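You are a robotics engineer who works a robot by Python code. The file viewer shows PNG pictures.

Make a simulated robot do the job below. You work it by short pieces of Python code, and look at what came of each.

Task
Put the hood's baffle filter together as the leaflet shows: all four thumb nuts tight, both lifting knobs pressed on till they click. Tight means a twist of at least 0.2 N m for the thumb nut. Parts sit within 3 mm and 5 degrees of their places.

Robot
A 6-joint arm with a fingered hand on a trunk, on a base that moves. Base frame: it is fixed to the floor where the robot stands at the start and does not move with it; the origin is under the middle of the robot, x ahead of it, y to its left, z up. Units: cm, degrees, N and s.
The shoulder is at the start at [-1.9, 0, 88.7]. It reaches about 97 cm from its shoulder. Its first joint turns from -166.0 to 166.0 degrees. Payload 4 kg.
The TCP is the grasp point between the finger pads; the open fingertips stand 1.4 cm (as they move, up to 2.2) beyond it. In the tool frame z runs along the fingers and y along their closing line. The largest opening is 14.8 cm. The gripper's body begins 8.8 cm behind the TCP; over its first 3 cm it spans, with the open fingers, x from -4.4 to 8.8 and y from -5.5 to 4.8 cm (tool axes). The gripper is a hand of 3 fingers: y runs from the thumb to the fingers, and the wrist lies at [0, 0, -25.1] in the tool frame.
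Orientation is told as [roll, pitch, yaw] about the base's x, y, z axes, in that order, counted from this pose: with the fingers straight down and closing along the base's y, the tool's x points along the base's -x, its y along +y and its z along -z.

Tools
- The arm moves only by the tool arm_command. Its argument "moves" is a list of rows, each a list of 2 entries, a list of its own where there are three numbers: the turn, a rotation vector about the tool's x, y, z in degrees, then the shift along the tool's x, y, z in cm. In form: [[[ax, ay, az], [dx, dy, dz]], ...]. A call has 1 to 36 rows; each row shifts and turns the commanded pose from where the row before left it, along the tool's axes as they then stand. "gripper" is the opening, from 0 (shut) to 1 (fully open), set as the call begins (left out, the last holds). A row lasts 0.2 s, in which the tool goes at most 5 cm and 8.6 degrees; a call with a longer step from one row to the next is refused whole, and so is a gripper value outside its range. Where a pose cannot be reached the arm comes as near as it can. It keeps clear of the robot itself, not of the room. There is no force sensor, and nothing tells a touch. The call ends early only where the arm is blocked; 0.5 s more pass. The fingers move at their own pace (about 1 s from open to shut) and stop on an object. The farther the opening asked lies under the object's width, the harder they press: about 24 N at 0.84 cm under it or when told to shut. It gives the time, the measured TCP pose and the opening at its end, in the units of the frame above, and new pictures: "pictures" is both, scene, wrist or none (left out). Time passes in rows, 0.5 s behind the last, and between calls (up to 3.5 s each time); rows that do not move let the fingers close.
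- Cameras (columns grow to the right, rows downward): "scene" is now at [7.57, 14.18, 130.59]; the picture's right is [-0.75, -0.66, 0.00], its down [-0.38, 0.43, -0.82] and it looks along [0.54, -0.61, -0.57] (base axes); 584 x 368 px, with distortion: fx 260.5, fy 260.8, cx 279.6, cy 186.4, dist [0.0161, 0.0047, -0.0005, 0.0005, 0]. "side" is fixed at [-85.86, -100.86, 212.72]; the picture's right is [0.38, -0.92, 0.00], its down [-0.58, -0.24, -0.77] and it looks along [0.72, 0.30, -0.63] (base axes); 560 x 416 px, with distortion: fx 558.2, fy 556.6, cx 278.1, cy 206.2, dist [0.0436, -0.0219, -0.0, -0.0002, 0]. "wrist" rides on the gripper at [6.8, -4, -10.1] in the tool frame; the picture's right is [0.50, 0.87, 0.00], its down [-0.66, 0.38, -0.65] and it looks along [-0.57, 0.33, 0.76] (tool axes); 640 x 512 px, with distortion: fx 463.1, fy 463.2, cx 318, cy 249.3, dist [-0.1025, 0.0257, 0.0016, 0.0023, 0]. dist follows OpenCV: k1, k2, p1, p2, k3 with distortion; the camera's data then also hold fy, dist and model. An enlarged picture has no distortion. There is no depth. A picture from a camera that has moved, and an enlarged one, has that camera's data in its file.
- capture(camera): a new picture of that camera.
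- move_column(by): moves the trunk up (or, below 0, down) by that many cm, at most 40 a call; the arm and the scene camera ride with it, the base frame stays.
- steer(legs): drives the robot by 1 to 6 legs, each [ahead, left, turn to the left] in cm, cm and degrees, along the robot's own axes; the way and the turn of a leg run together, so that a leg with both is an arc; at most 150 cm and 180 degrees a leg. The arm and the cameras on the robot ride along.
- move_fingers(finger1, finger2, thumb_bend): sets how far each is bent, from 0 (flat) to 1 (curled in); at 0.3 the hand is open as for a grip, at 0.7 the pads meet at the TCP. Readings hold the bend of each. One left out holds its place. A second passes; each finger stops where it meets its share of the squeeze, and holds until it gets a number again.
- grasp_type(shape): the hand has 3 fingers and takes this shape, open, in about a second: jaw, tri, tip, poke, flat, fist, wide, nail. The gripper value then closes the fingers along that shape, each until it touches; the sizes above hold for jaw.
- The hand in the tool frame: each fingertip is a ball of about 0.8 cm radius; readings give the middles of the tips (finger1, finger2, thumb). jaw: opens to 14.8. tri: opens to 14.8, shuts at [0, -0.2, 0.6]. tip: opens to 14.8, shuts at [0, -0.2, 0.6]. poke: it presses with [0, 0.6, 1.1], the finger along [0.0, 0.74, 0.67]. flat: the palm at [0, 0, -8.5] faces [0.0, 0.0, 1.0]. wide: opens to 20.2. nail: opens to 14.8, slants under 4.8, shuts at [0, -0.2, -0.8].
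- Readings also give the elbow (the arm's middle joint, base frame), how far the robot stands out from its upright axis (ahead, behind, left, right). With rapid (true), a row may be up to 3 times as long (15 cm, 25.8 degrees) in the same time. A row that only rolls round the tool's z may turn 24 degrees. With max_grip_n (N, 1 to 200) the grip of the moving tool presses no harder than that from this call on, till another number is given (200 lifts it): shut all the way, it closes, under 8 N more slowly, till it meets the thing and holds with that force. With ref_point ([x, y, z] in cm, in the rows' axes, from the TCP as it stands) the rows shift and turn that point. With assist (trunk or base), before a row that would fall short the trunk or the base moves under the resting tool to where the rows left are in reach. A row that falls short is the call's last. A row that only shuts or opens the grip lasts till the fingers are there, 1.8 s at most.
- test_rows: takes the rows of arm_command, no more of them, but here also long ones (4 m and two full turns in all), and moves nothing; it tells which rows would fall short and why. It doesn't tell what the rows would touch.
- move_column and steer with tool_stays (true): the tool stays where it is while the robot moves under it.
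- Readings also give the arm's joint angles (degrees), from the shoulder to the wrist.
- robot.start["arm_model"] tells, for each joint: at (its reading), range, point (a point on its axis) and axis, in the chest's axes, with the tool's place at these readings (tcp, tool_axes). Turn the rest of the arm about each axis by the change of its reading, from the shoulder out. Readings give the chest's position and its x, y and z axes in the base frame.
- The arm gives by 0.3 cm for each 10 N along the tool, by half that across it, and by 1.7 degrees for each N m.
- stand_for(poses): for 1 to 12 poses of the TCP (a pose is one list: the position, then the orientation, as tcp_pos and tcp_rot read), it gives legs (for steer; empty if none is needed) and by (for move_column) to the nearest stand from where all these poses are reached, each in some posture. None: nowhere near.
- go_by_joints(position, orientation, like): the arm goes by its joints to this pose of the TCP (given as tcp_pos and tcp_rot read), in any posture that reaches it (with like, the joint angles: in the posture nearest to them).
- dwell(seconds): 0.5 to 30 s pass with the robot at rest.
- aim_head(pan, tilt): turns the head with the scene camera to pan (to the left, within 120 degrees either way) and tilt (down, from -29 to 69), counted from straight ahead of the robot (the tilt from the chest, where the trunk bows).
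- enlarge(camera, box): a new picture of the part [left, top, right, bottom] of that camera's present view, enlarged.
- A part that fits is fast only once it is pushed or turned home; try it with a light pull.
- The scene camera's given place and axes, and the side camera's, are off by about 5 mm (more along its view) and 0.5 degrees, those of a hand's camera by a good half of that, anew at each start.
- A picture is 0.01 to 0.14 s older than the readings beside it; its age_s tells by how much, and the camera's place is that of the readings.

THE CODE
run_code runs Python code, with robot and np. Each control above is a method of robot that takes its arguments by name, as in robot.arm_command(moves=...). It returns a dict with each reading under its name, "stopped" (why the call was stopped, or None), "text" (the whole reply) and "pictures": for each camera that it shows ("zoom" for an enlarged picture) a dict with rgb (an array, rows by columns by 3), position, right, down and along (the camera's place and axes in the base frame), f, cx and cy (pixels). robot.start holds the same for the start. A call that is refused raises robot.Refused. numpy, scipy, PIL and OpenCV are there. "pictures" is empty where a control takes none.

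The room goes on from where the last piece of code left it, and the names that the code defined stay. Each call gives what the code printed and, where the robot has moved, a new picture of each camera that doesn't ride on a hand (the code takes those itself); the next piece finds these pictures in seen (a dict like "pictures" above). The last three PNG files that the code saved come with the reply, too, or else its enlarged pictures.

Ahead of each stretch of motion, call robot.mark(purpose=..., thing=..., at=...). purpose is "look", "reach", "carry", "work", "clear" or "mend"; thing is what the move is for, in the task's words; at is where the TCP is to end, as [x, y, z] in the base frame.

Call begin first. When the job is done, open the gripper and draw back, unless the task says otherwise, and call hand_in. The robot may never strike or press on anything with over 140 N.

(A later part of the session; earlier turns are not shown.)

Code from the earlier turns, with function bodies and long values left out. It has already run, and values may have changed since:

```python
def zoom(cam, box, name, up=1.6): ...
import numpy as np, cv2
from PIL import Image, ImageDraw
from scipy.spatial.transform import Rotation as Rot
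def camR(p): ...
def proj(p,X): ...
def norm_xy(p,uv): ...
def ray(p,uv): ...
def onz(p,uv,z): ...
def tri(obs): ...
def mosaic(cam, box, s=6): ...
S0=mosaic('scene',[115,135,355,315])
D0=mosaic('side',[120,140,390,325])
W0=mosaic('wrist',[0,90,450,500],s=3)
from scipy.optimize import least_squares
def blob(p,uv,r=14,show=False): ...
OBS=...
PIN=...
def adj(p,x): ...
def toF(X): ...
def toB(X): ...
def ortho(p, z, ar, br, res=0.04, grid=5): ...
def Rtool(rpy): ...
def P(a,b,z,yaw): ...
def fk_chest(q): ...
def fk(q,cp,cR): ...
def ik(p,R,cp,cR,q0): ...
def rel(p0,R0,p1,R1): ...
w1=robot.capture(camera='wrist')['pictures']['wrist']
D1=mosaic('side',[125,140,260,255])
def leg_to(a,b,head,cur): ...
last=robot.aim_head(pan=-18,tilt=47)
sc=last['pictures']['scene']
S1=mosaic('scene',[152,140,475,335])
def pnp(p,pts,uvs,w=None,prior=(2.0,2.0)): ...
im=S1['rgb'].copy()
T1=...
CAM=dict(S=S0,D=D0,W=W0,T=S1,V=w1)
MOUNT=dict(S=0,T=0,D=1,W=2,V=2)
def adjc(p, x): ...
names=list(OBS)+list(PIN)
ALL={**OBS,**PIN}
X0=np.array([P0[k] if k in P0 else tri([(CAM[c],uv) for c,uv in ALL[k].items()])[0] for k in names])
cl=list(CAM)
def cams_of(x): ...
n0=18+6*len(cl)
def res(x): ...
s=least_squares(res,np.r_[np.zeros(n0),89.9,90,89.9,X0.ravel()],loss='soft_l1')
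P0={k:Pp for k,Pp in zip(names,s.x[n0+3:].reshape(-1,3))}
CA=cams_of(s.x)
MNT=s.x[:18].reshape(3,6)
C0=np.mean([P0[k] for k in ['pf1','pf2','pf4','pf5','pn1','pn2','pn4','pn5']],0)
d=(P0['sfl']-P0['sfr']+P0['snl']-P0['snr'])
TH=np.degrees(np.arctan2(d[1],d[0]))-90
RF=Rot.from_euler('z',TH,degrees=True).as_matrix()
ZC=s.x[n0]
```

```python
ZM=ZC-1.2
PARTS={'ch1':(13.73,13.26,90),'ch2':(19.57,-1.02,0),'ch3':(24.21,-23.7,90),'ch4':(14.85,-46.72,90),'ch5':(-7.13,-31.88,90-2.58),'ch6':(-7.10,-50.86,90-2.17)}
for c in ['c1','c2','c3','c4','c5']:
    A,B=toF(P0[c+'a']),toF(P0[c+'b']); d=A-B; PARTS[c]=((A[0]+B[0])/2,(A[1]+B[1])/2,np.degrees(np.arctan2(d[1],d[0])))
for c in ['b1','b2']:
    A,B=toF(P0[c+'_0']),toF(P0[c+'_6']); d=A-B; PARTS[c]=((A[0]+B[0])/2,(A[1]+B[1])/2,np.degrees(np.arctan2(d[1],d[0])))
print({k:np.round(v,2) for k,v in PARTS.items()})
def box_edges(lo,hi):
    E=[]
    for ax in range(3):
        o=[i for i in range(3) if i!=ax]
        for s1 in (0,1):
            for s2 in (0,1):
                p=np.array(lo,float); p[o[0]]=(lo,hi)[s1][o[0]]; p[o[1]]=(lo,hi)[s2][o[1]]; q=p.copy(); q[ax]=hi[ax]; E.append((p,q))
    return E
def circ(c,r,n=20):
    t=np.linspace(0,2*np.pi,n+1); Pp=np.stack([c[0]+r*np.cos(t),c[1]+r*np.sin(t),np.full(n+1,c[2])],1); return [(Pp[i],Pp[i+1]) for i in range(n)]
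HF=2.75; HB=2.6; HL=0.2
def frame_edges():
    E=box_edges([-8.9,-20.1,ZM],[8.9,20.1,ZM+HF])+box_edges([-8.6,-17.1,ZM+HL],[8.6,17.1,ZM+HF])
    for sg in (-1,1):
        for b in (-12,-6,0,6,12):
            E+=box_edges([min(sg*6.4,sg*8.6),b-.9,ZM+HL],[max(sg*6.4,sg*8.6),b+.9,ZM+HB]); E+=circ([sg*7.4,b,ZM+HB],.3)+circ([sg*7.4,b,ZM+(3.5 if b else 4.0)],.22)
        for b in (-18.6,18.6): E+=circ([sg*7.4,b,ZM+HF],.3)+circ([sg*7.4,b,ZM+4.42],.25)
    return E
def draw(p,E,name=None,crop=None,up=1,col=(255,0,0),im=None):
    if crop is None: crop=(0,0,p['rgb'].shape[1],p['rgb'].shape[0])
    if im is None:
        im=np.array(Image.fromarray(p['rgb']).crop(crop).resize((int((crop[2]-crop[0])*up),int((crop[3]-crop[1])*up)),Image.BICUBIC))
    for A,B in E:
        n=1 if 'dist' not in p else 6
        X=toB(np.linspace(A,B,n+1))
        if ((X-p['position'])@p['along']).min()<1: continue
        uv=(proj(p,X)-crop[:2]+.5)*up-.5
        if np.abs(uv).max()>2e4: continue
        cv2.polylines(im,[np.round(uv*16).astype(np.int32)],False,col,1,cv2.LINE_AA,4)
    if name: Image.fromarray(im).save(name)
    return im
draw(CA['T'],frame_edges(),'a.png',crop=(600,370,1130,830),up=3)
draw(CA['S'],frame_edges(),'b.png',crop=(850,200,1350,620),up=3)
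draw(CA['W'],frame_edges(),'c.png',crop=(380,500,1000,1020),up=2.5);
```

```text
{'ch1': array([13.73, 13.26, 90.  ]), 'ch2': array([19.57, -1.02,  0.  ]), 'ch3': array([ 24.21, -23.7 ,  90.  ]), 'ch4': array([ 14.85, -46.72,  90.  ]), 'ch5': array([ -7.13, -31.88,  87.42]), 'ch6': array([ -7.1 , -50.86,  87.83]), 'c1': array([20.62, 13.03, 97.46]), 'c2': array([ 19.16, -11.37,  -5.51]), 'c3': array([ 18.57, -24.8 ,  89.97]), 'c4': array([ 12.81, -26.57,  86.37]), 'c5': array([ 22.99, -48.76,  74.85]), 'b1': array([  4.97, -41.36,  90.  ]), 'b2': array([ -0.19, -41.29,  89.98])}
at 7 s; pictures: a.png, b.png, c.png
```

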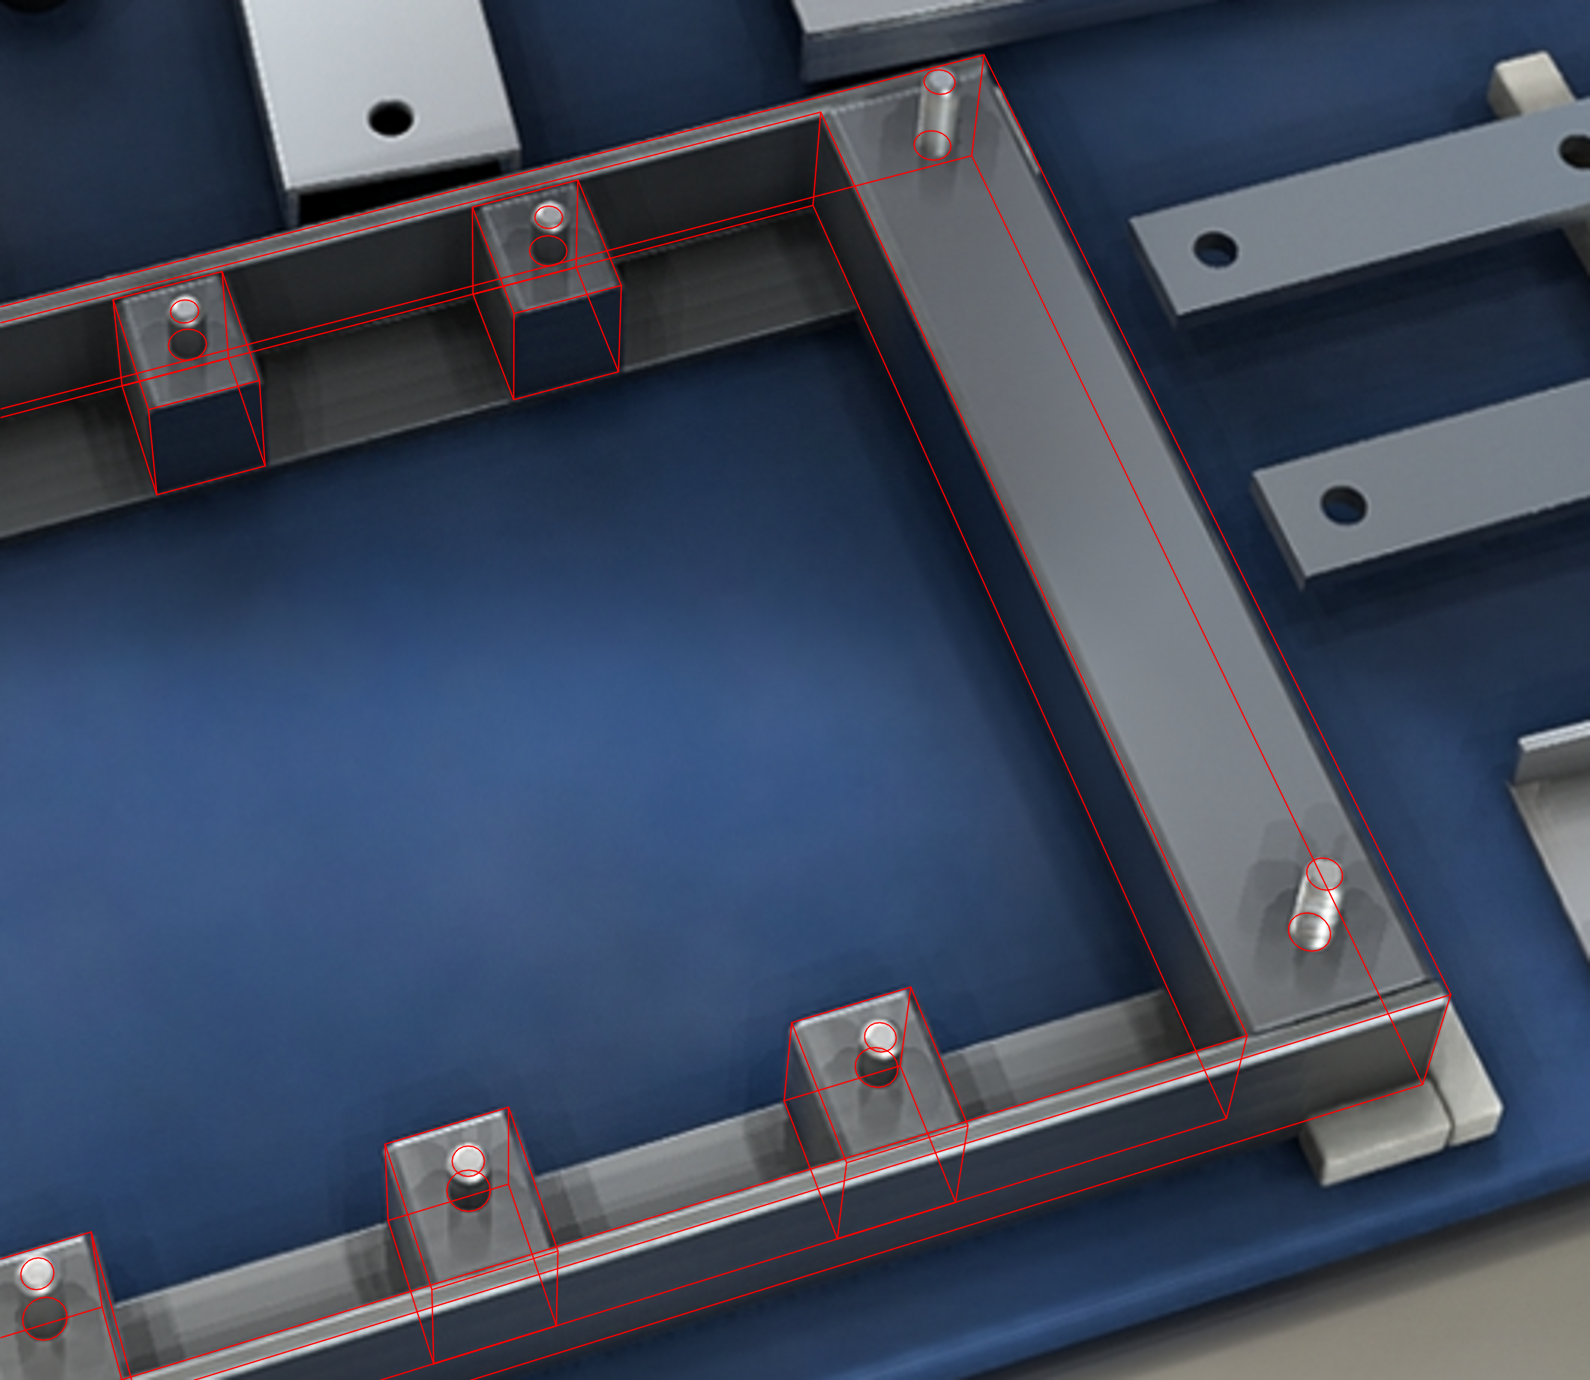

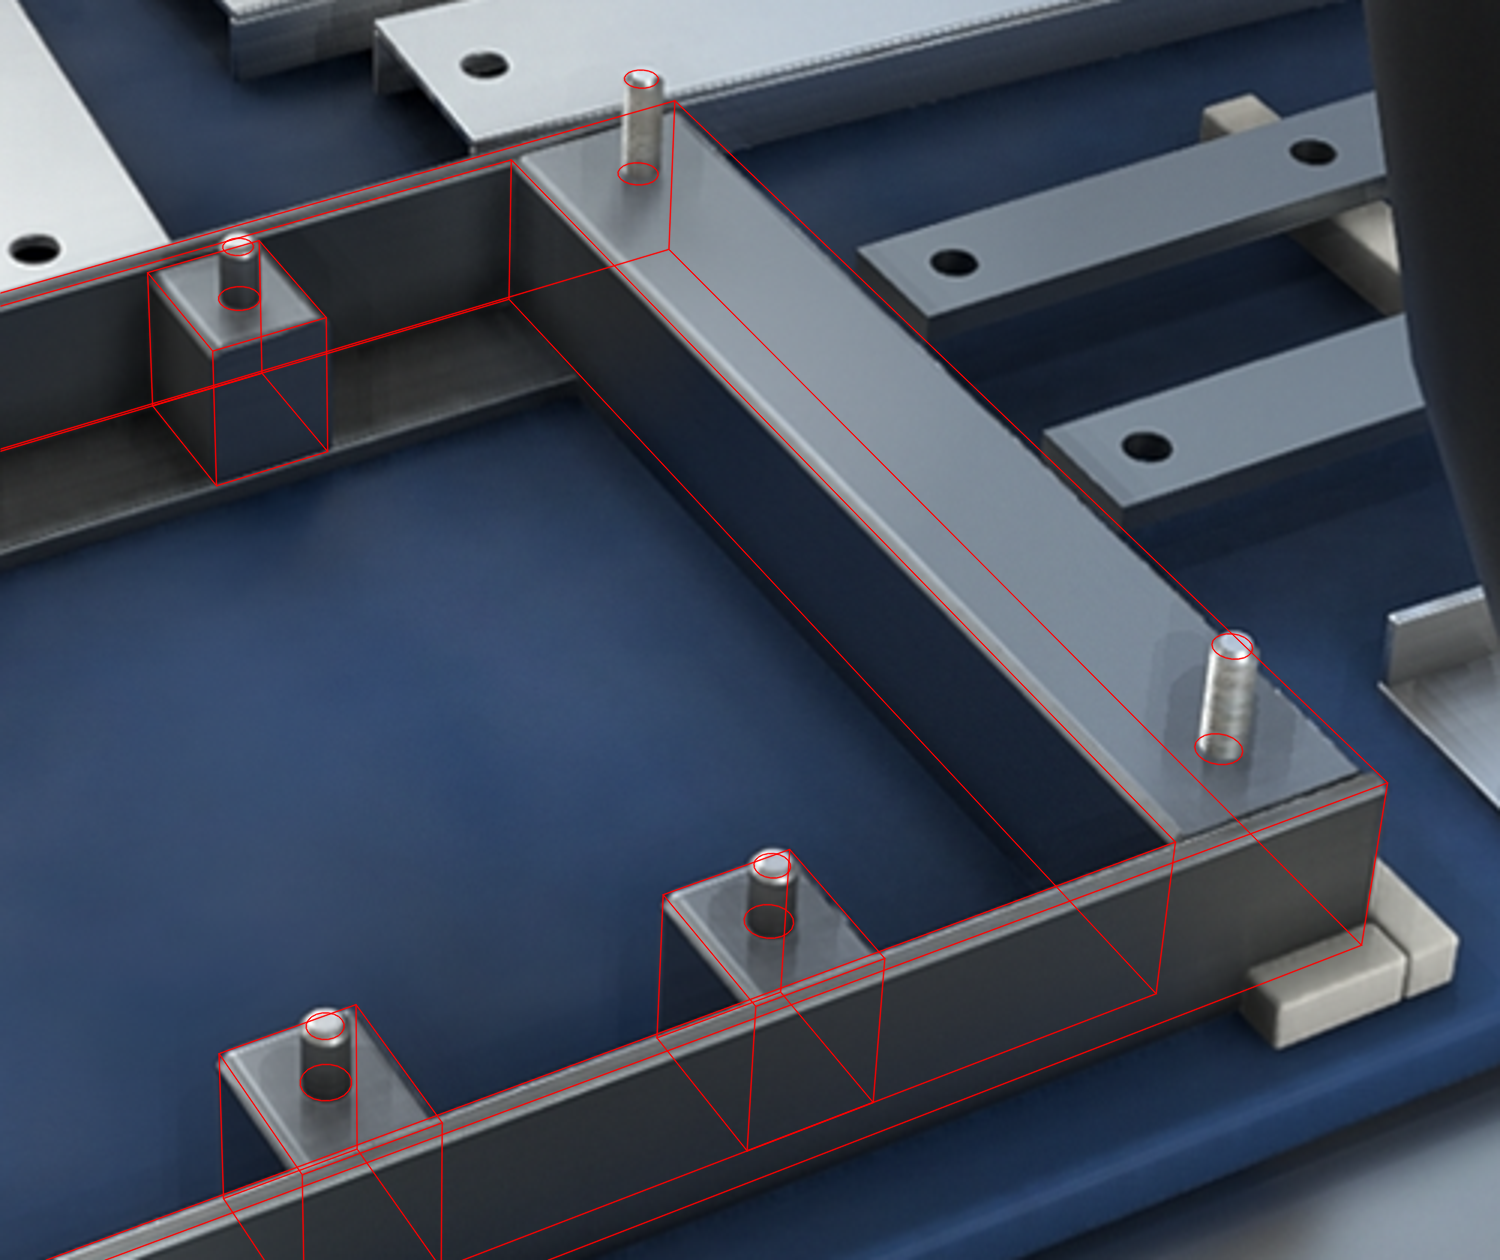

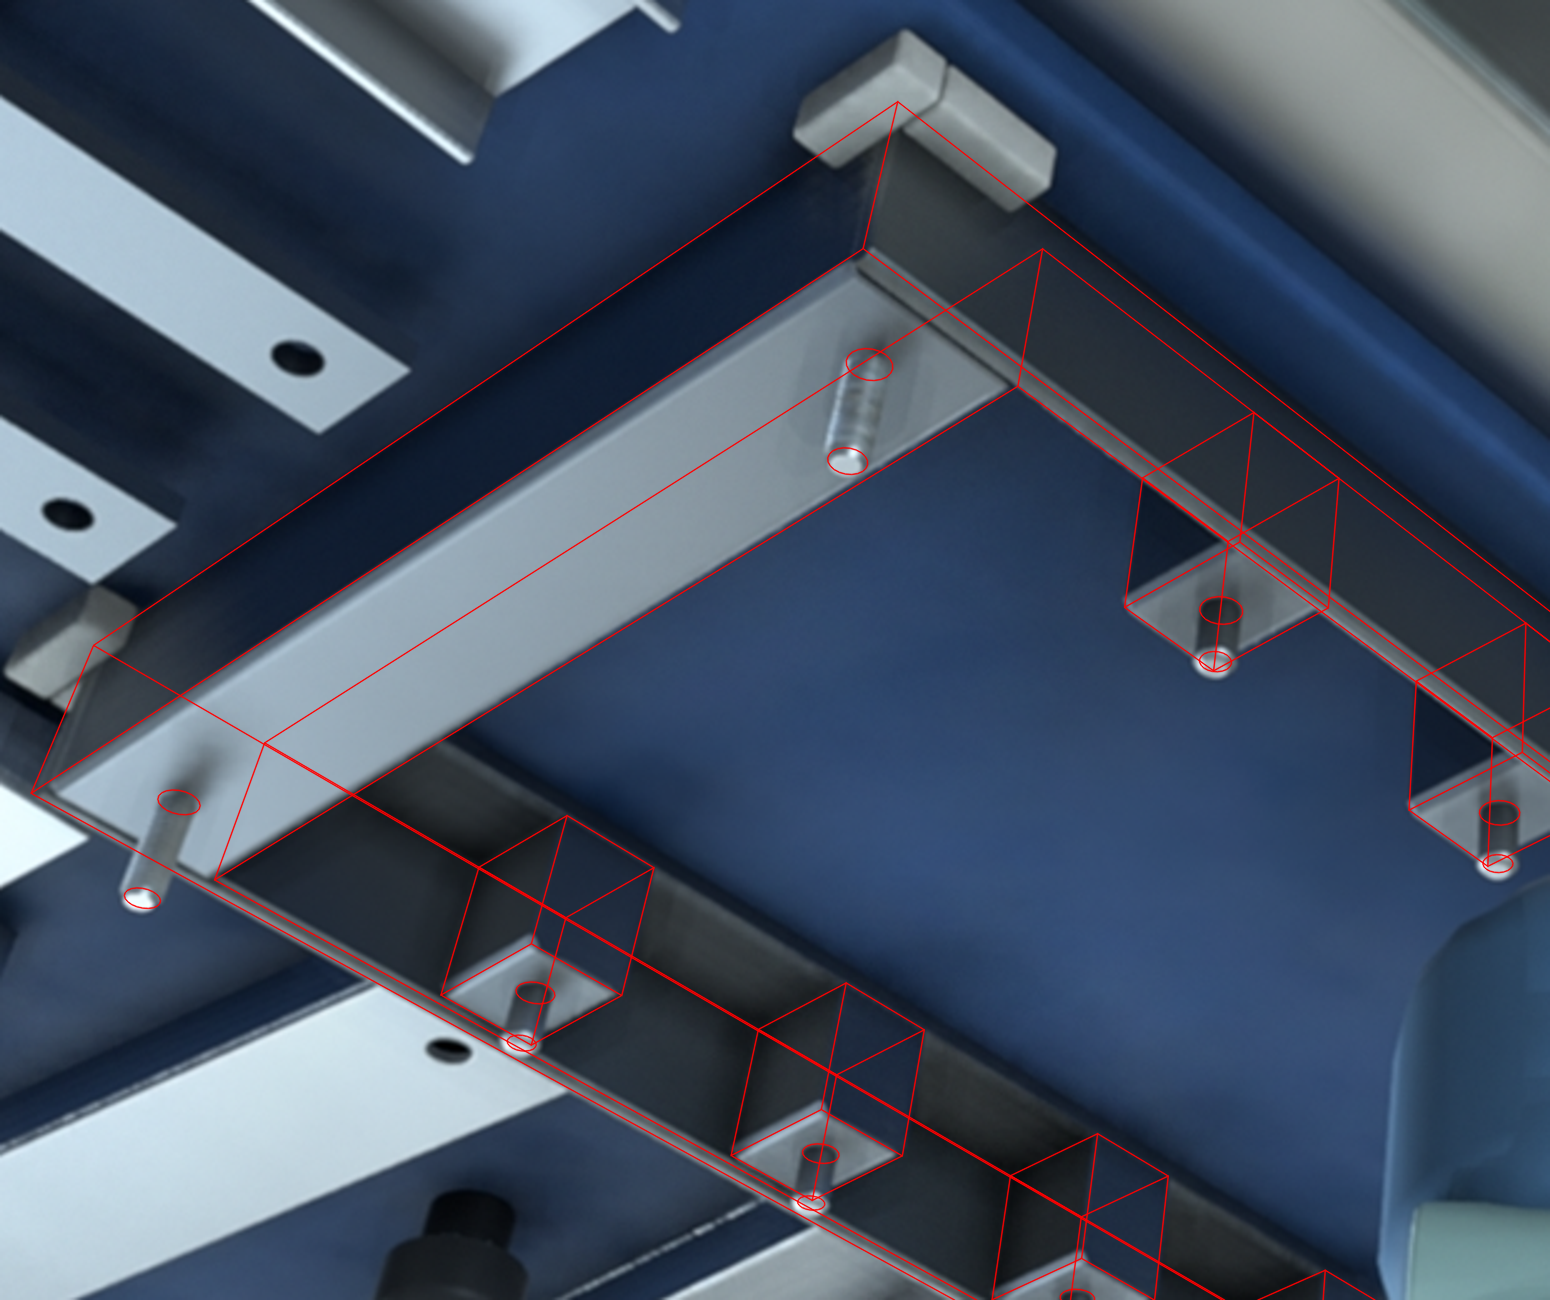

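```python
def RofF(v): return Rot.from_euler('xyz',[v[3],v[4],v[5]],degrees=True).as_matrix()@np.diag([-1.,1,-1])   # tool axes in F
def poseF(rd,near=None):
    Rf=RF.T@Rtool(rd['tcp_rot'])@np.diag([-1.,1,-1]); e=Rot.from_matrix(Rf).as_euler('xyz',degrees=True)
    if near is not None: e[2]+=360*np.round((near-e[2])/360)
    return np.r_[toF(rd['tcp_pos']),e]
def W(a,b,z,psi,roll=0,pitch=0): return np.array([a,b,z,roll,pitch,psi],float)
def plan(start,wps,speeds,blend=2.0,wmax=8.3,ease=True):
    pts=[np.array(start,float)]+[np.array(w,float) for w in wps]
    if np.isscalar(speeds): speeds=[speeds]*len(wps)
    if np.isscalar(blend): blend=[blend]*len(wps)
    dense=[pts[0]];sp=[]
    def add(q,v): dense.append(q); sp.append(v)
    for i in range(1,len(pts)):
        A,B=pts[i-1],pts[i]; L=max(np.linalg.norm((B-A)[:3]),1e-6)
        if i<len(pts)-1 and blend[i-1]>0:
            Cn=pts[i+1]; L2=max(np.linalg.norm((Cn-B)[:3]),1e-6)
            P1=B+(A-B)*min(.5,blend[i-1]/L); P2=B+(Cn-B)*min(.5,blend[i-1]/L2); s0=dense[-1]
            for t in np.linspace(0,1,41)[1:]: add(s0+(P1-s0)*t,speeds[i-1])
            for t in np.linspace(0,1,21)[1:]: add((1-t)**2*P1+2*t*(1-t)*B+t*t*P2,speeds[i-1]**(1-t)*speeds[i]**t)
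        else:
            s0=dense[-1]
            for t in np.linspace(0,1,41)[1:]: add(s0+(B-s0)*t,speeds[i-1])
    D=np.array(dense); d=np.diff(D,axis=0)
    c=np.maximum(np.linalg.norm(d[:,:3],axis=1)/np.array(sp),np.linalg.norm(d[:,3:],axis=1)/wmax)+1e-9
    s=np.r_[0,np.cumsum(c)]; S=s[-1]
    n=max(1,int(np.ceil(S-1e-6))); w=np.ones(n)
    if ease and S>2.5:
        n=int(np.ceil(S+1)); w=np.ones(n); w[0]=w[-1]=.5
    u=np.cumsum(w)/w.sum()*S
    return np.stack([np.interp(u,s,D[:,k]) for k in range(6)],1)
def rows_of(start,path):
    rows=[];p,R=start[:3],RofF(start)
    for v in path:
        R1=RofF(v); rows.append([[float(x) for x in t] for t in rel(p,R,v[:3],R1)]); p,R=v[:3],R1
    return rows
def show(r):
    m=poseF(r,CMD[5])
    print('t',r['t'],'meas',m.round(2),'err',(m-CMD).round(2),'w',r['grip_width'],'stop',r['stopped'])
    print('   tips',r['fingertips'],'bend',r['bend'],'q',r['joint angles'])
    ex=[l for l in r['text'].split('\n') if not any(l.startswith(k) for k in ('t:','tcp_','grip_w','shape','bend','fingertips:','joint a','elbow','trunk t','robot x','stands','chest','head'))]
    if ex: print('   NOTE',ex)
LOG=[]
def run(path,test=False,**kw):
    global CMD,last
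    rows=rows_of(CMD,path)
    if test:
        for i in range(0,1):
            print(len(rows),'rows:',robot.test_rows(moves=rows[:36])['text'])
        return
    for i in range(0,len(rows),36):
        last=robot.arm_command(moves=rows[i:i+36],**kw); CMD=np.array(path[min(i+35,len(path)-1)]); LOG.append((CMD.copy(),last))
        show(last)
        if last['stopped'] or 'out of reach' in last['text']: raise RuntimeError('stopped: '+last['text'])
    return last
def go(wps,speeds=4.0,blend=2.0,test=False,ease=True,**kw): return run(plan(CMD,wps,speeds,blend,ease=ease),test=test,**kw)
def mark(purpose,thing,w): robot.mark(purpose=purpose,thing=thing,at=[float(x) for x in np.round(toB(w[:3]),2)])
def ikF(v):
    cp=np.array(last['chest position']); cR=np.array(last['chest axes']).T
    sh=toF(cp+cR@[3,0,0]); az=np.degrees(np.arctan2(v[1]-sh[1],v[0]-sh[0]))
    q,e=ik(toB(v[:3]),RF@RofF(v),cp,cR,[-az,45,0,50,0,80,270+az-v[5]]); return q.round(1),round(e,2)
CMD=poseF(last,0); print(CMD)
for v in [W(26.4,-23.7,90,270),W(25,-23.7,96,270),W(0,-13,90,360),W(0,13,90,360),W(20.6,13,90.6,277),W(14.85,-46.7,90.6,270),W(-7,-32,90.6,270),W(-7,-51,90.6,270)]: print(v,ikF(v))
go([W(24.5,-23.7,97,270)],4.5,test=True)
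```

```text
[-39.20935157 -46.741617   136.55        -0.2         -6.2
   0.76706948]
[ 26.4 -23.7  90.    0.    0.  270. ] (array([ 6.9, 59.8,  0. , 44.1,  1. , 68.8, -6.9]), np.float64(0.0))
[ 25.  -23.7  96.    0.    0.  270. ] (array([ 7.1, 52.3,  0. , 49.1,  1. , 71.3, -7.1]), np.float64(0.0))
[  0. -13.  90.   0.   0. 360.] (array([ -3.5,  23.3,   0. , 119.6,  -0.9,  29.7, -85.5]), np.float64(0.0))
[  0.  13.  90.   0.   0. 360.] (array([-34.1,  33.3,   0. , 101.4,  -6.5,  39.4, -50.8]), np.float64(0.0))
[ 20.6  13.   90.6   0.    0.  277. ] (array([-24.5,  59.8,   0. ,  44.1,  -3.3,  69.4,  18.7]), np.float64(0.0))
[ 14.85 -46.7   90.6    0.     0.   270.  ] (array([ 28.9,  51. ,   0. ,  62.9,   4.1,  59.7, -30.5]), np.float64(0.0))
[ -7.  -32.   90.6   0.    0.  270. ] (array([ 25.1,  19.8,   0. , 126.4,   6.8,  27.2, -30.8]), np.float64(0.0))
[ -7.  -51.   90.6   0.    0.  270. ] (array([ 45.4,  32.1,   0. , 104.3,   8.4,  38.7, -51.5]), np.float64(0.0))
34 rows: every row is in reach
fingertips at the last pose, as now bent (base frame): [[64.7, -38.2, 96.5], [59.6, -51.5, 96.5], [50.7, -40.4, 96.5]]
at 7 s; pictures: scene, side
```

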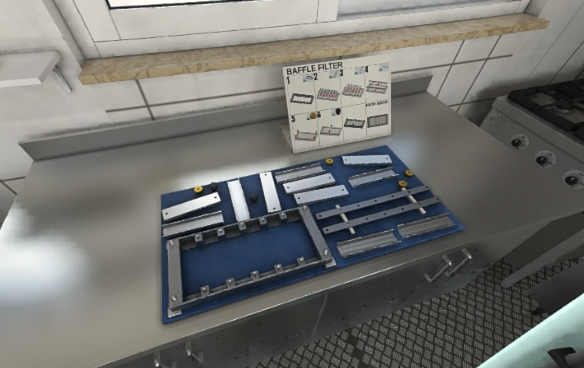

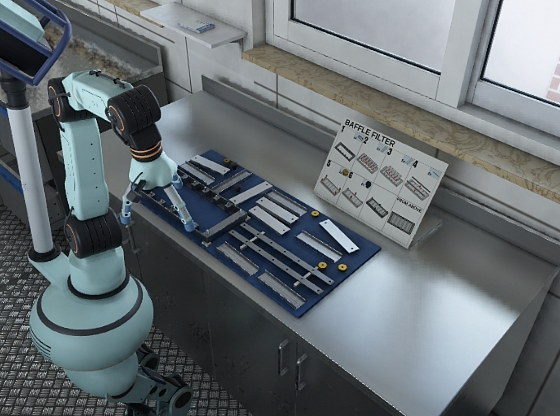

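```python
tgt=W(26.2,-23.7,95.5,270)
mark('reach','first channel',W(26.5,-23.7,90.2,270))
go([W(22,-24.5,101,262),tgt],[4.6,2.5],blend=4,gripper=0.11,pictures='wrist')
w=last['pictures']['wrist']; Image.fromarray(w['rgb']).resize((1280,1024),Image.BICUBIC).save('a.png')
print(ikF(CMD), toF(last['chest position']))
```

```text
t 14.8 meas [ 2.6030e+01 -2.3560e+01  9.5390e+01 -0.0000e+00 -1.0000e-01  2.6977e+02] err [-0.17  0.14 -0.11 -0.   -0.1  -0.23] w 1.61 stop None
   tips [[1.3, 0.78, 0.6], [-1.46, 0.8, 0.58], [0.03, -1.6, 0.62]] bend [0.66, 0.66, 0.66] q [6.9, 55.6, 0.0, 43.4, 0.8, 73.6, -6.6]
   NOTE ["joints allow a turn about the tool's z of: [180.0, -160.0]"]
(array([ 7. , 55.7,  0. , 43. ,  0.9, 73.9, -6.9]), np.float64(0.0)) [-45.68192368 -15.77869869 113.3       ]
at 15 s; pictures: scene, side, a.png
```

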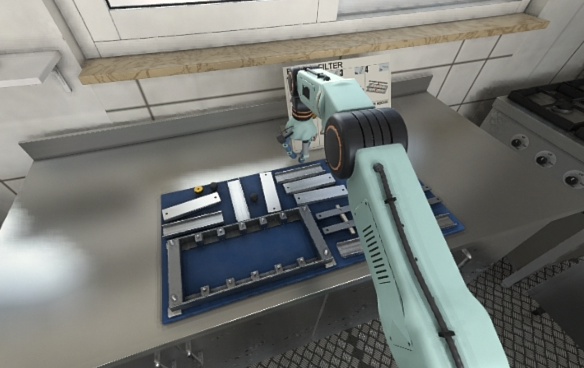

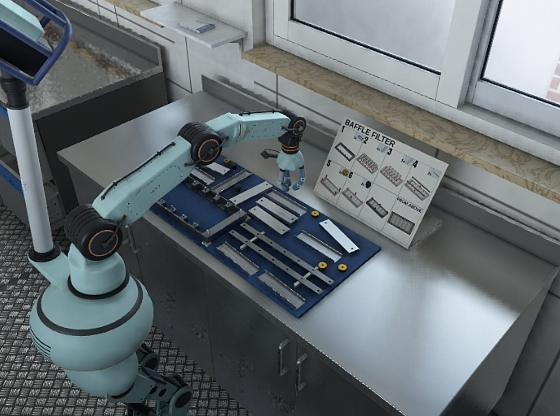

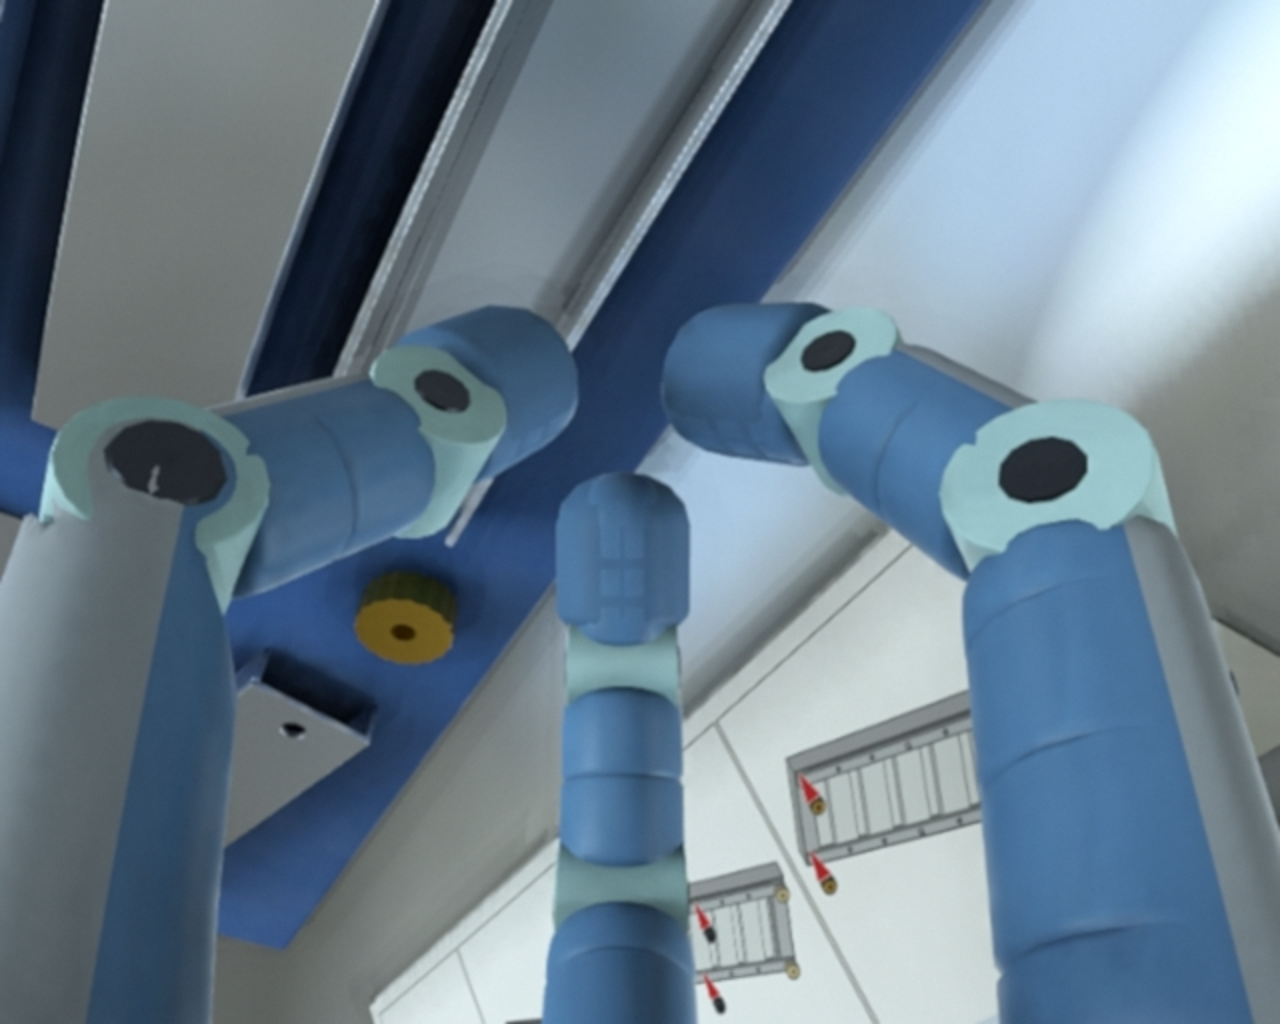

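```python
def zoomat(cam,X,half=None):
    # six times enlarged picture about the point X (frame axes), camera corrected
    base=robot.capture(camera=cam)['pictures'][cam]; H,Wd=base['rgb'].shape[:2]
    m=MNT[{'scene':0,'side':1,'wrist':2}[cam]]
    u,v=proj(adjc(base,m),toB(X))[0]
    hw=half or Wd/12; hh=hw*H/Wd
    u=np.clip(u,hw,Wd-hw); v=np.clip(v,hh,H-hh)
    z=robot.enlarge(camera=cam,box=[int(u-hw),int(v-hh),int(u+hw),int(v+hh)])['pictures']['zoom']
    return adjc(z,m)
def ball(c,r,p):
    d=toB(c)-p['position']; d/=np.linalg.norm(d); e1=np.cross(d,[0,0,1]); e1/=np.linalg.norm(e1); e2=np.cross(d,e1)
    t=np.linspace(0,2*np.pi,31); Pp=toF(toB(c)+r*(np.outer(np.cos(t),e1)+np.outer(np.sin(t),e2))); return [(Pp[i],Pp[i+1]) for i in range(30)]
def tipsF(rd):
    m=poseF(rd); return [m[:3]+RofF(m)@np.array(f) for f in rd['fingertips']]
def part_edges(a,b,th,z0=None,L=17,Wd=4,H=1.2,kind='ch',R=None):
    z0=ZM if z0 is None else z0
    E=box_edges([-L/2,-Wd/2,0],[L/2,Wd/2,H])
    if kind=='ch': E+=[(np.array([-L/2,s*(Wd/2-.15),H]),np.array([L/2,s*(Wd/2-.15),H])) for s in (-1,1)]
    if kind=='c': E+=circ([7.4,0,H],.37)+circ([-7.4,0,H],.37)
    if kind=='b':
        for x in (-18.6,-12,-6,0,6,12,18.6): E+=circ([x,0,H],.37)
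    Rz=Rot.from_euler('z',th,degrees=True).as_matrix() if R is None else R
    return [(Rz@A+[a,b,z0],Rz@B+[a,b,z0]) for A,B in E]
def world_edges():
    E=[]
    for k,v in PARTS.items():
        if k[:2]=='ch': E+=part_edges(*v)
        elif k[0]=='c': E+=part_edges(*v,kind='c')
        else: E+=part_edges(*v,z0=ZM+1.0,L=39.4,Wd=2,H=.32,kind='b')
    for k in ('n1','n2','n3','n4'):
        if k in P0: c=toF(P0[k]); E+=circ(c,1.3)+circ(c,.3)
    return E
m=poseF(last,270)
for cam,nm in (('side','a.png'),('scene','b.png')):
    z=zoomat(cam,m[:3]-[0,0,1.5]); draw(z,sum([ball(c,.8,z) for c in tipsF(last)],[])+part_edges(*PARTS['ch3']),nm,up=2.5)
wz=adjc(w,MNT[2]); draw(wz,sum([ball(c,.8,wz) for c in tipsF(last)],[])+world_edges(),'c.png',up=2)
print('cam in tool',RofF(m).T@(toF(w['position'])-m[:3]), (RofF(m).T@RF.T@camR(w)).T.round(4))
```

```text
cam in tool [  6.62575075  -3.91032207 -10.1015795 ] [[ 0.5001  0.866  -0.0019]
 [-0.657   0.378  -0.6522]
 [-0.5641  0.3274  0.758 ]]
at 15 s; pictures: a.png, b.png, c.png
```

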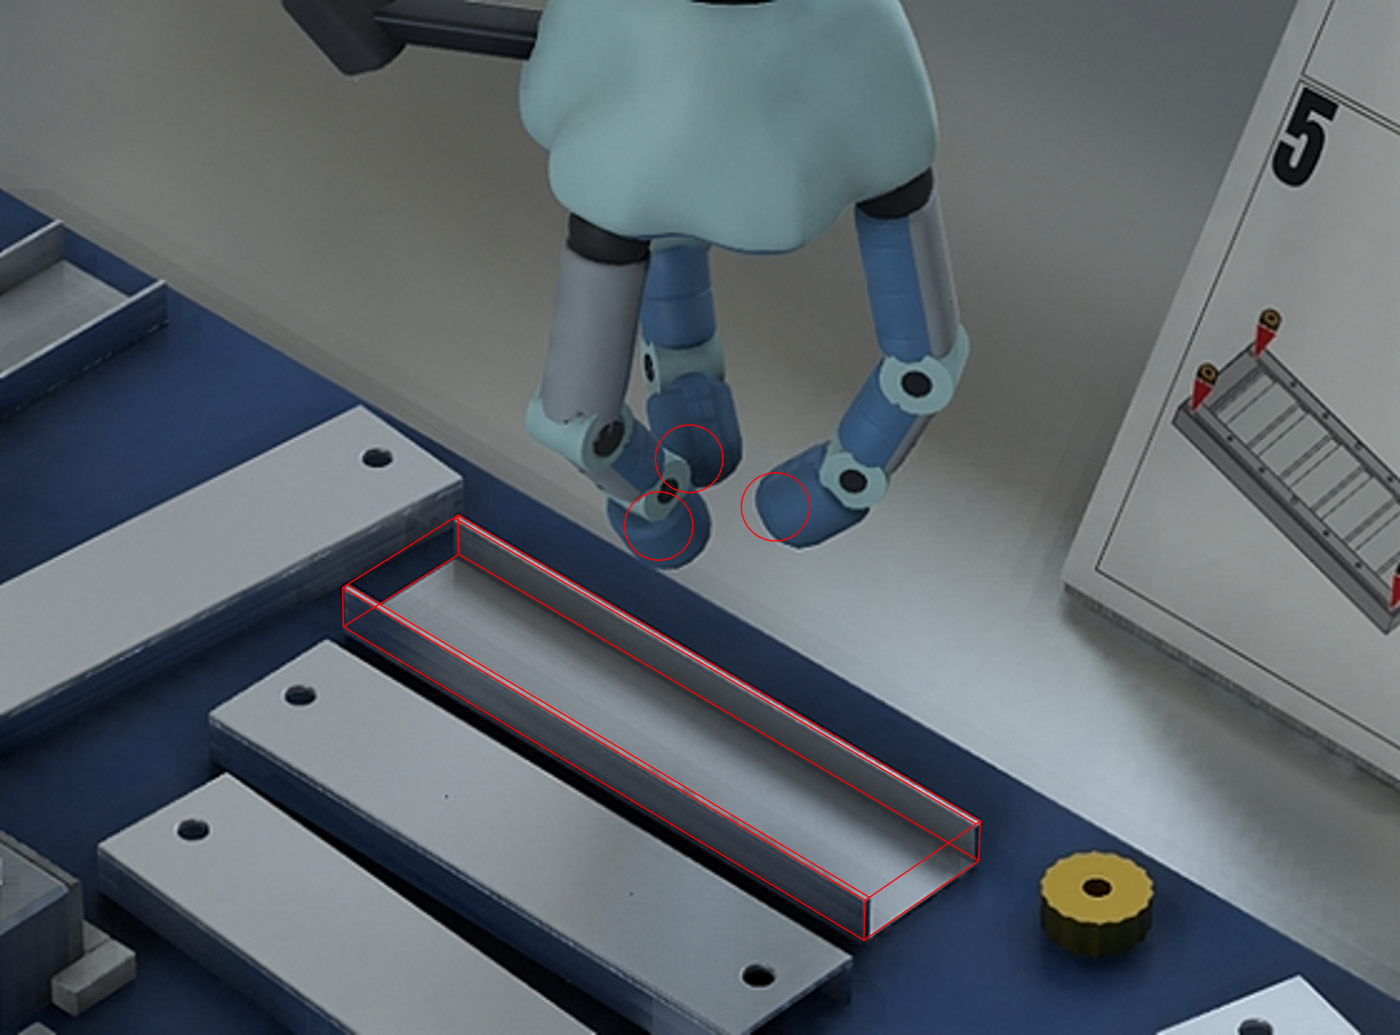

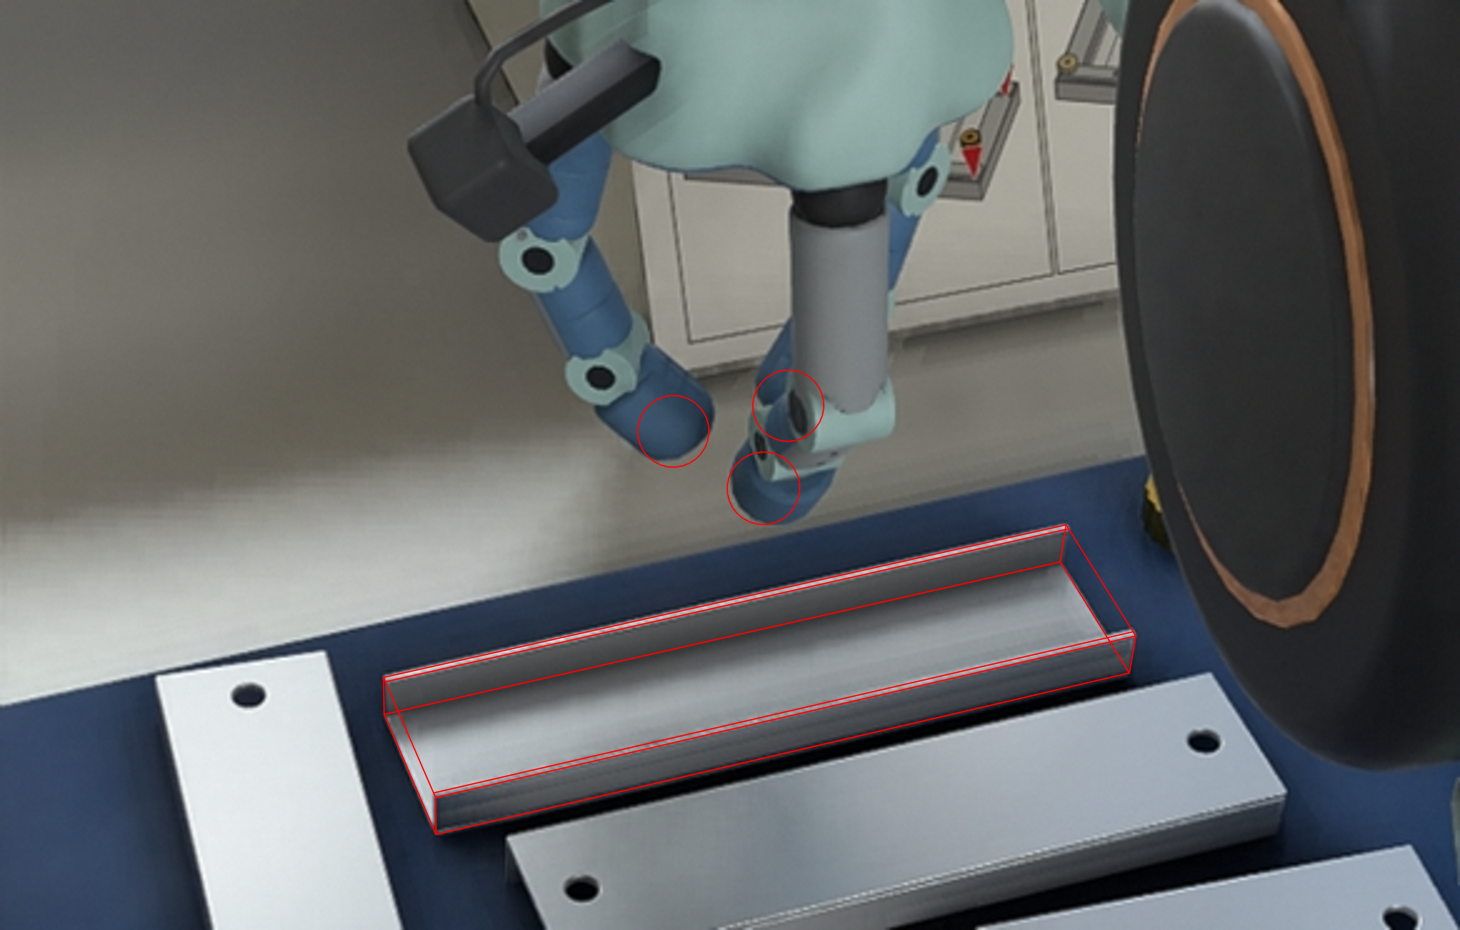

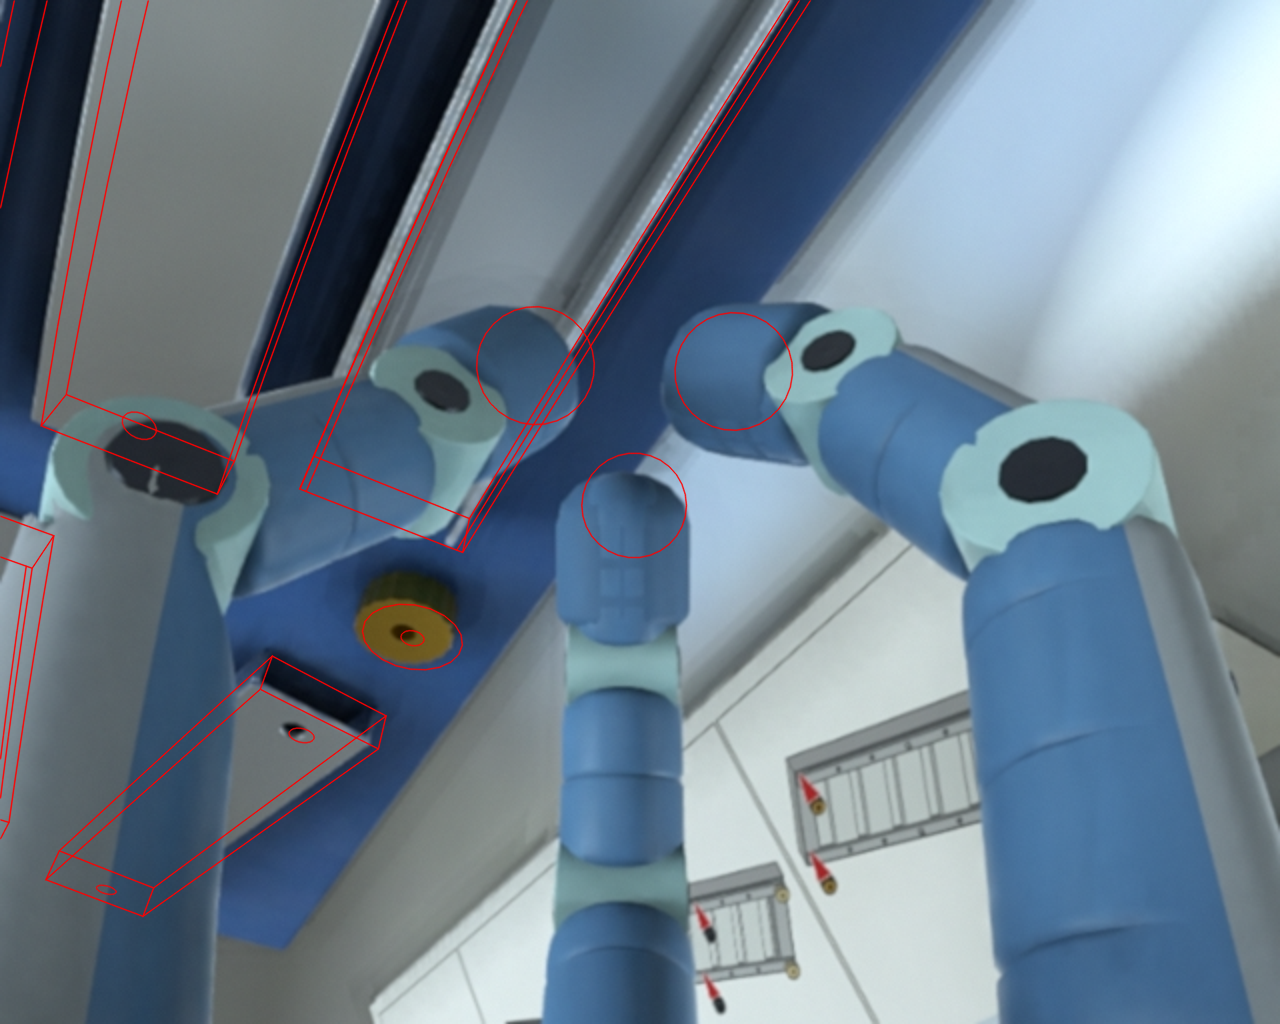

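```python
zS=zoomat('scene',m[:3]-[0,0,1.5]); zD=zoomat('side',m[:3]-[0,0,1.5])
def px(uv,up): return (np.array(uv,float)+.5)/up-.5
def fitcam(p,pts=(),lines=(),prior=(0.3,0.3),sig=0.5):
    def f(x):
        q=adjc(p,x); r=[]
        for X,uv in pts: r+=list((proj(q,toB(X))[0]-uv)/sig)
        for A,B,uv in lines:
            o,d=ray(q,uv); n=np.cross(toB(A)-o,toB(B)-o); r.append(n@d/np.linalg.norm(n)*q['f']/sig)
        return np.r_[r,x[:3]/prior[0],x[3:]/prior[1]]
    s=least_squares(f,np.zeros(6),loss='soft_l1'); return adjc(p,s.x),s.x,s.fun[:-6]*sig
zt=ZC
pts=[(toF(P0['n2']),blob(w,px((403,633),2),9)),(toF(P0['c5a']),px((292,729),2)),([16.57,-33.3,zt],px((33,418),2)),([26.135,-32.2,zt],px((449,545),2))]
lines=[([16.57,0,zt],[16.57,-33,zt],px((104,0),2)),([26.135,0,zt],[26.135,-33,zt],px((779,10),2)),([26.135,0,zt],[26.135,-33,zt],px((575,340),2)),([22.285,0,zt],[22.285,-33,zt],px((497,10),2)),([22.285,0,zt],[22.285,-33,zt],px((345,365),2)),([20.57,0,zt],[20.57,-33,zt],px((246,390),2)),([20.57,0,zt],[20.57,-33,zt],px((378,10),2))]
wq,x,e=fitcam(wz,pts,lines); print(x.round(2),e.round(1))
print('cam',toF(wq['position']).round(2),'in CMD tool',(RofF(CMD).T@(toF(wq['position'])-CMD[:3])).round(2))
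Rt=RofF(CMD)
for nm,a,b in (('f1 pip',(537,260),(1043,470)),('f1 dip',(600,377),(828,351))):
    X,e=tri([(zS,px(a,2.5)),(wq,px(b,2))]); t=Rt.T@(toF(X)-CMD[:3]); print(nm,t.round(2),'radial',round(t[0]*.866+t[1]*.5,2),'tang',round(t[0]*.5-t[1]*.866,2),np.round(e,2))
def onplane(p,uv,n,c,Tp):
    o,d=ray(p,uv); o=RofF(Tp).T@(toF(o)-Tp[:3]); d=RofF(Tp).T@RF.T@d; n=np.array(n); return o+d*(c-o@n)/(d@n)
for nm,a in (('th pip',(165,462)),('th dip',(442,390))): print(nm,onplane(wq,px(a,2),[1,0,0],1.05,CMD).round(2))
for nm,a in (('f2 pip',(916,384)),('f2 dip',(853,482)),('f2 base',(897,190))):
    t=onplane(zD,px(a,2.5),[-.5,-.866,0],1.05 if 'base' not in nm else 0,CMD); print(nm,round(-t[0]*.866+t[1]*.5,2),t[2].round(2))
T0=poseF(robot.start)
for nm,a in (('open f1 pip',(230,565)),('open f1 dip',(188,762)),('base',(335,250))):
    t=onplane(CA['D'],px(a,3)+[60,400],[.5,-.866,0],1.05 if 'base' not in nm else 0,T0); print(nm,round(t[0]*.866+t[1]*.5,2),t[2].round(2))
```

```text
[ 0.28  0.09 -0.   -0.08 -0.12 -0.17] [ 0.2 -0.1  0.8  0.1 -0.4  0.2  0.2  0.   1.   0.1 -0.5  0.9 -1.2 -2.4
 -0.2]
cam [ 22.5  -16.83 105.52] in CMD tool [  6.87  -3.7  -10.02]
f1 pip [ 4.35  1.7  -4.02] radial 4.62 tang 0.7 [0. 0.]
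f1 dip [ 3.1   0.94 -1.03] radial 3.15 tang 0.74 [0. 0.]
th pip [ 1.05 -4.77 -4.36]
th dip [ 1.05 -2.77 -1.9 ]
f2 pip 4.89 -4.13
f2 dip 3.49 -1.07
f2 base 4.1 -8.69
open f1 pip 6.64 -5.02
open f1 dip 7.82 -1.88
base 3.87 -8.71
at 15 s; pictures: 118_zoom.png, 120_zoom.png
```

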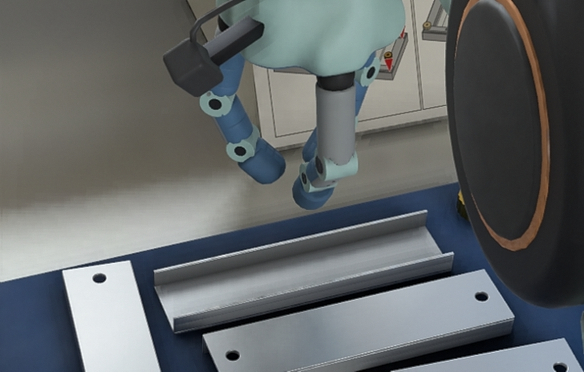

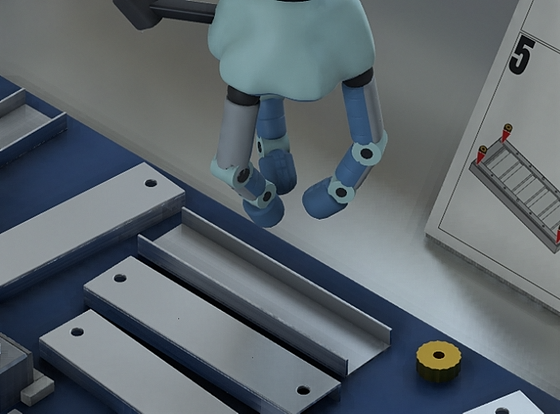

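```python
go([W(26.47,-23.7,92.5,270),W(26.47,-23.7,90.3,270)],[1.8,0.8],blend=0.8,pictures='wrist')
w=last['pictures']['wrist']
MNT[2]=MNT[2]+x   # first guess, refined below
def tipsC(rd=None,T=None):
    T=CMD if T is None else T; rd=rd or last
    return [T[:3]+RofF(T)@np.array(f) for f in rd['fingertips']]
CAMT=np.eye(4); CAMT[:3,3]=RofF(W(26.2,-23.7,95.5,270)).T@(toF(wq['position'])-[26.2,-23.7,95.5]); CAMT[:3,:3]=RofF(W(0,0,0,270)).T@RF.T@camR(wq)
def wcam(p,T=None):
    T=CMD if T is None else T; q=dict(p); R=RF@RofF(T)@CAMT[:3,:3]
    q['position']=toB(T[:3]+RofF(T)@CAMT[:3,3]); q['right'],q['down'],q['along']=R.T; return q
for cam,nm in (('side','a.png'),('scene','b.png')):
    z=zoomat(cam,CMD[:3]); H_,W_=z['rgb'].shape[:2]; draw(z,sum([ball(c,.8,z) for c in tipsC()],[])+part_edges(*PARTS['ch3']),nm,up=4,crop=(W_//2-140,H_//2-90,W_//2+140,H_//2+90))
wz=wcam(w); draw(wz,sum([ball(c,.8,wz) for c in tipsC()],[])+world_edges(),'c.png',up=2);
```

```text
t 16.4 meas [ 2.6550e+01 -2.3650e+01  9.0390e+01  0.0000e+00 -1.0000e-01  2.7017e+02] err [ 0.08  0.05  0.09  0.   -0.1   0.17] w 1.61 stop None
   tips [[1.3, 0.78, 0.6], [-1.46, 0.8, 0.58], [0.03, -1.6, 0.62]] bend [0.66, 0.66, 0.66] q [6.8, 60.0, 0.0, 42.8, 0.9, 69.7, -7.0]
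   NOTE ["joints allow a turn about the tool's z of: [180.0, -160.0]"]
at 16 s; pictures: scene, side, a.png, b.png, c.png
```

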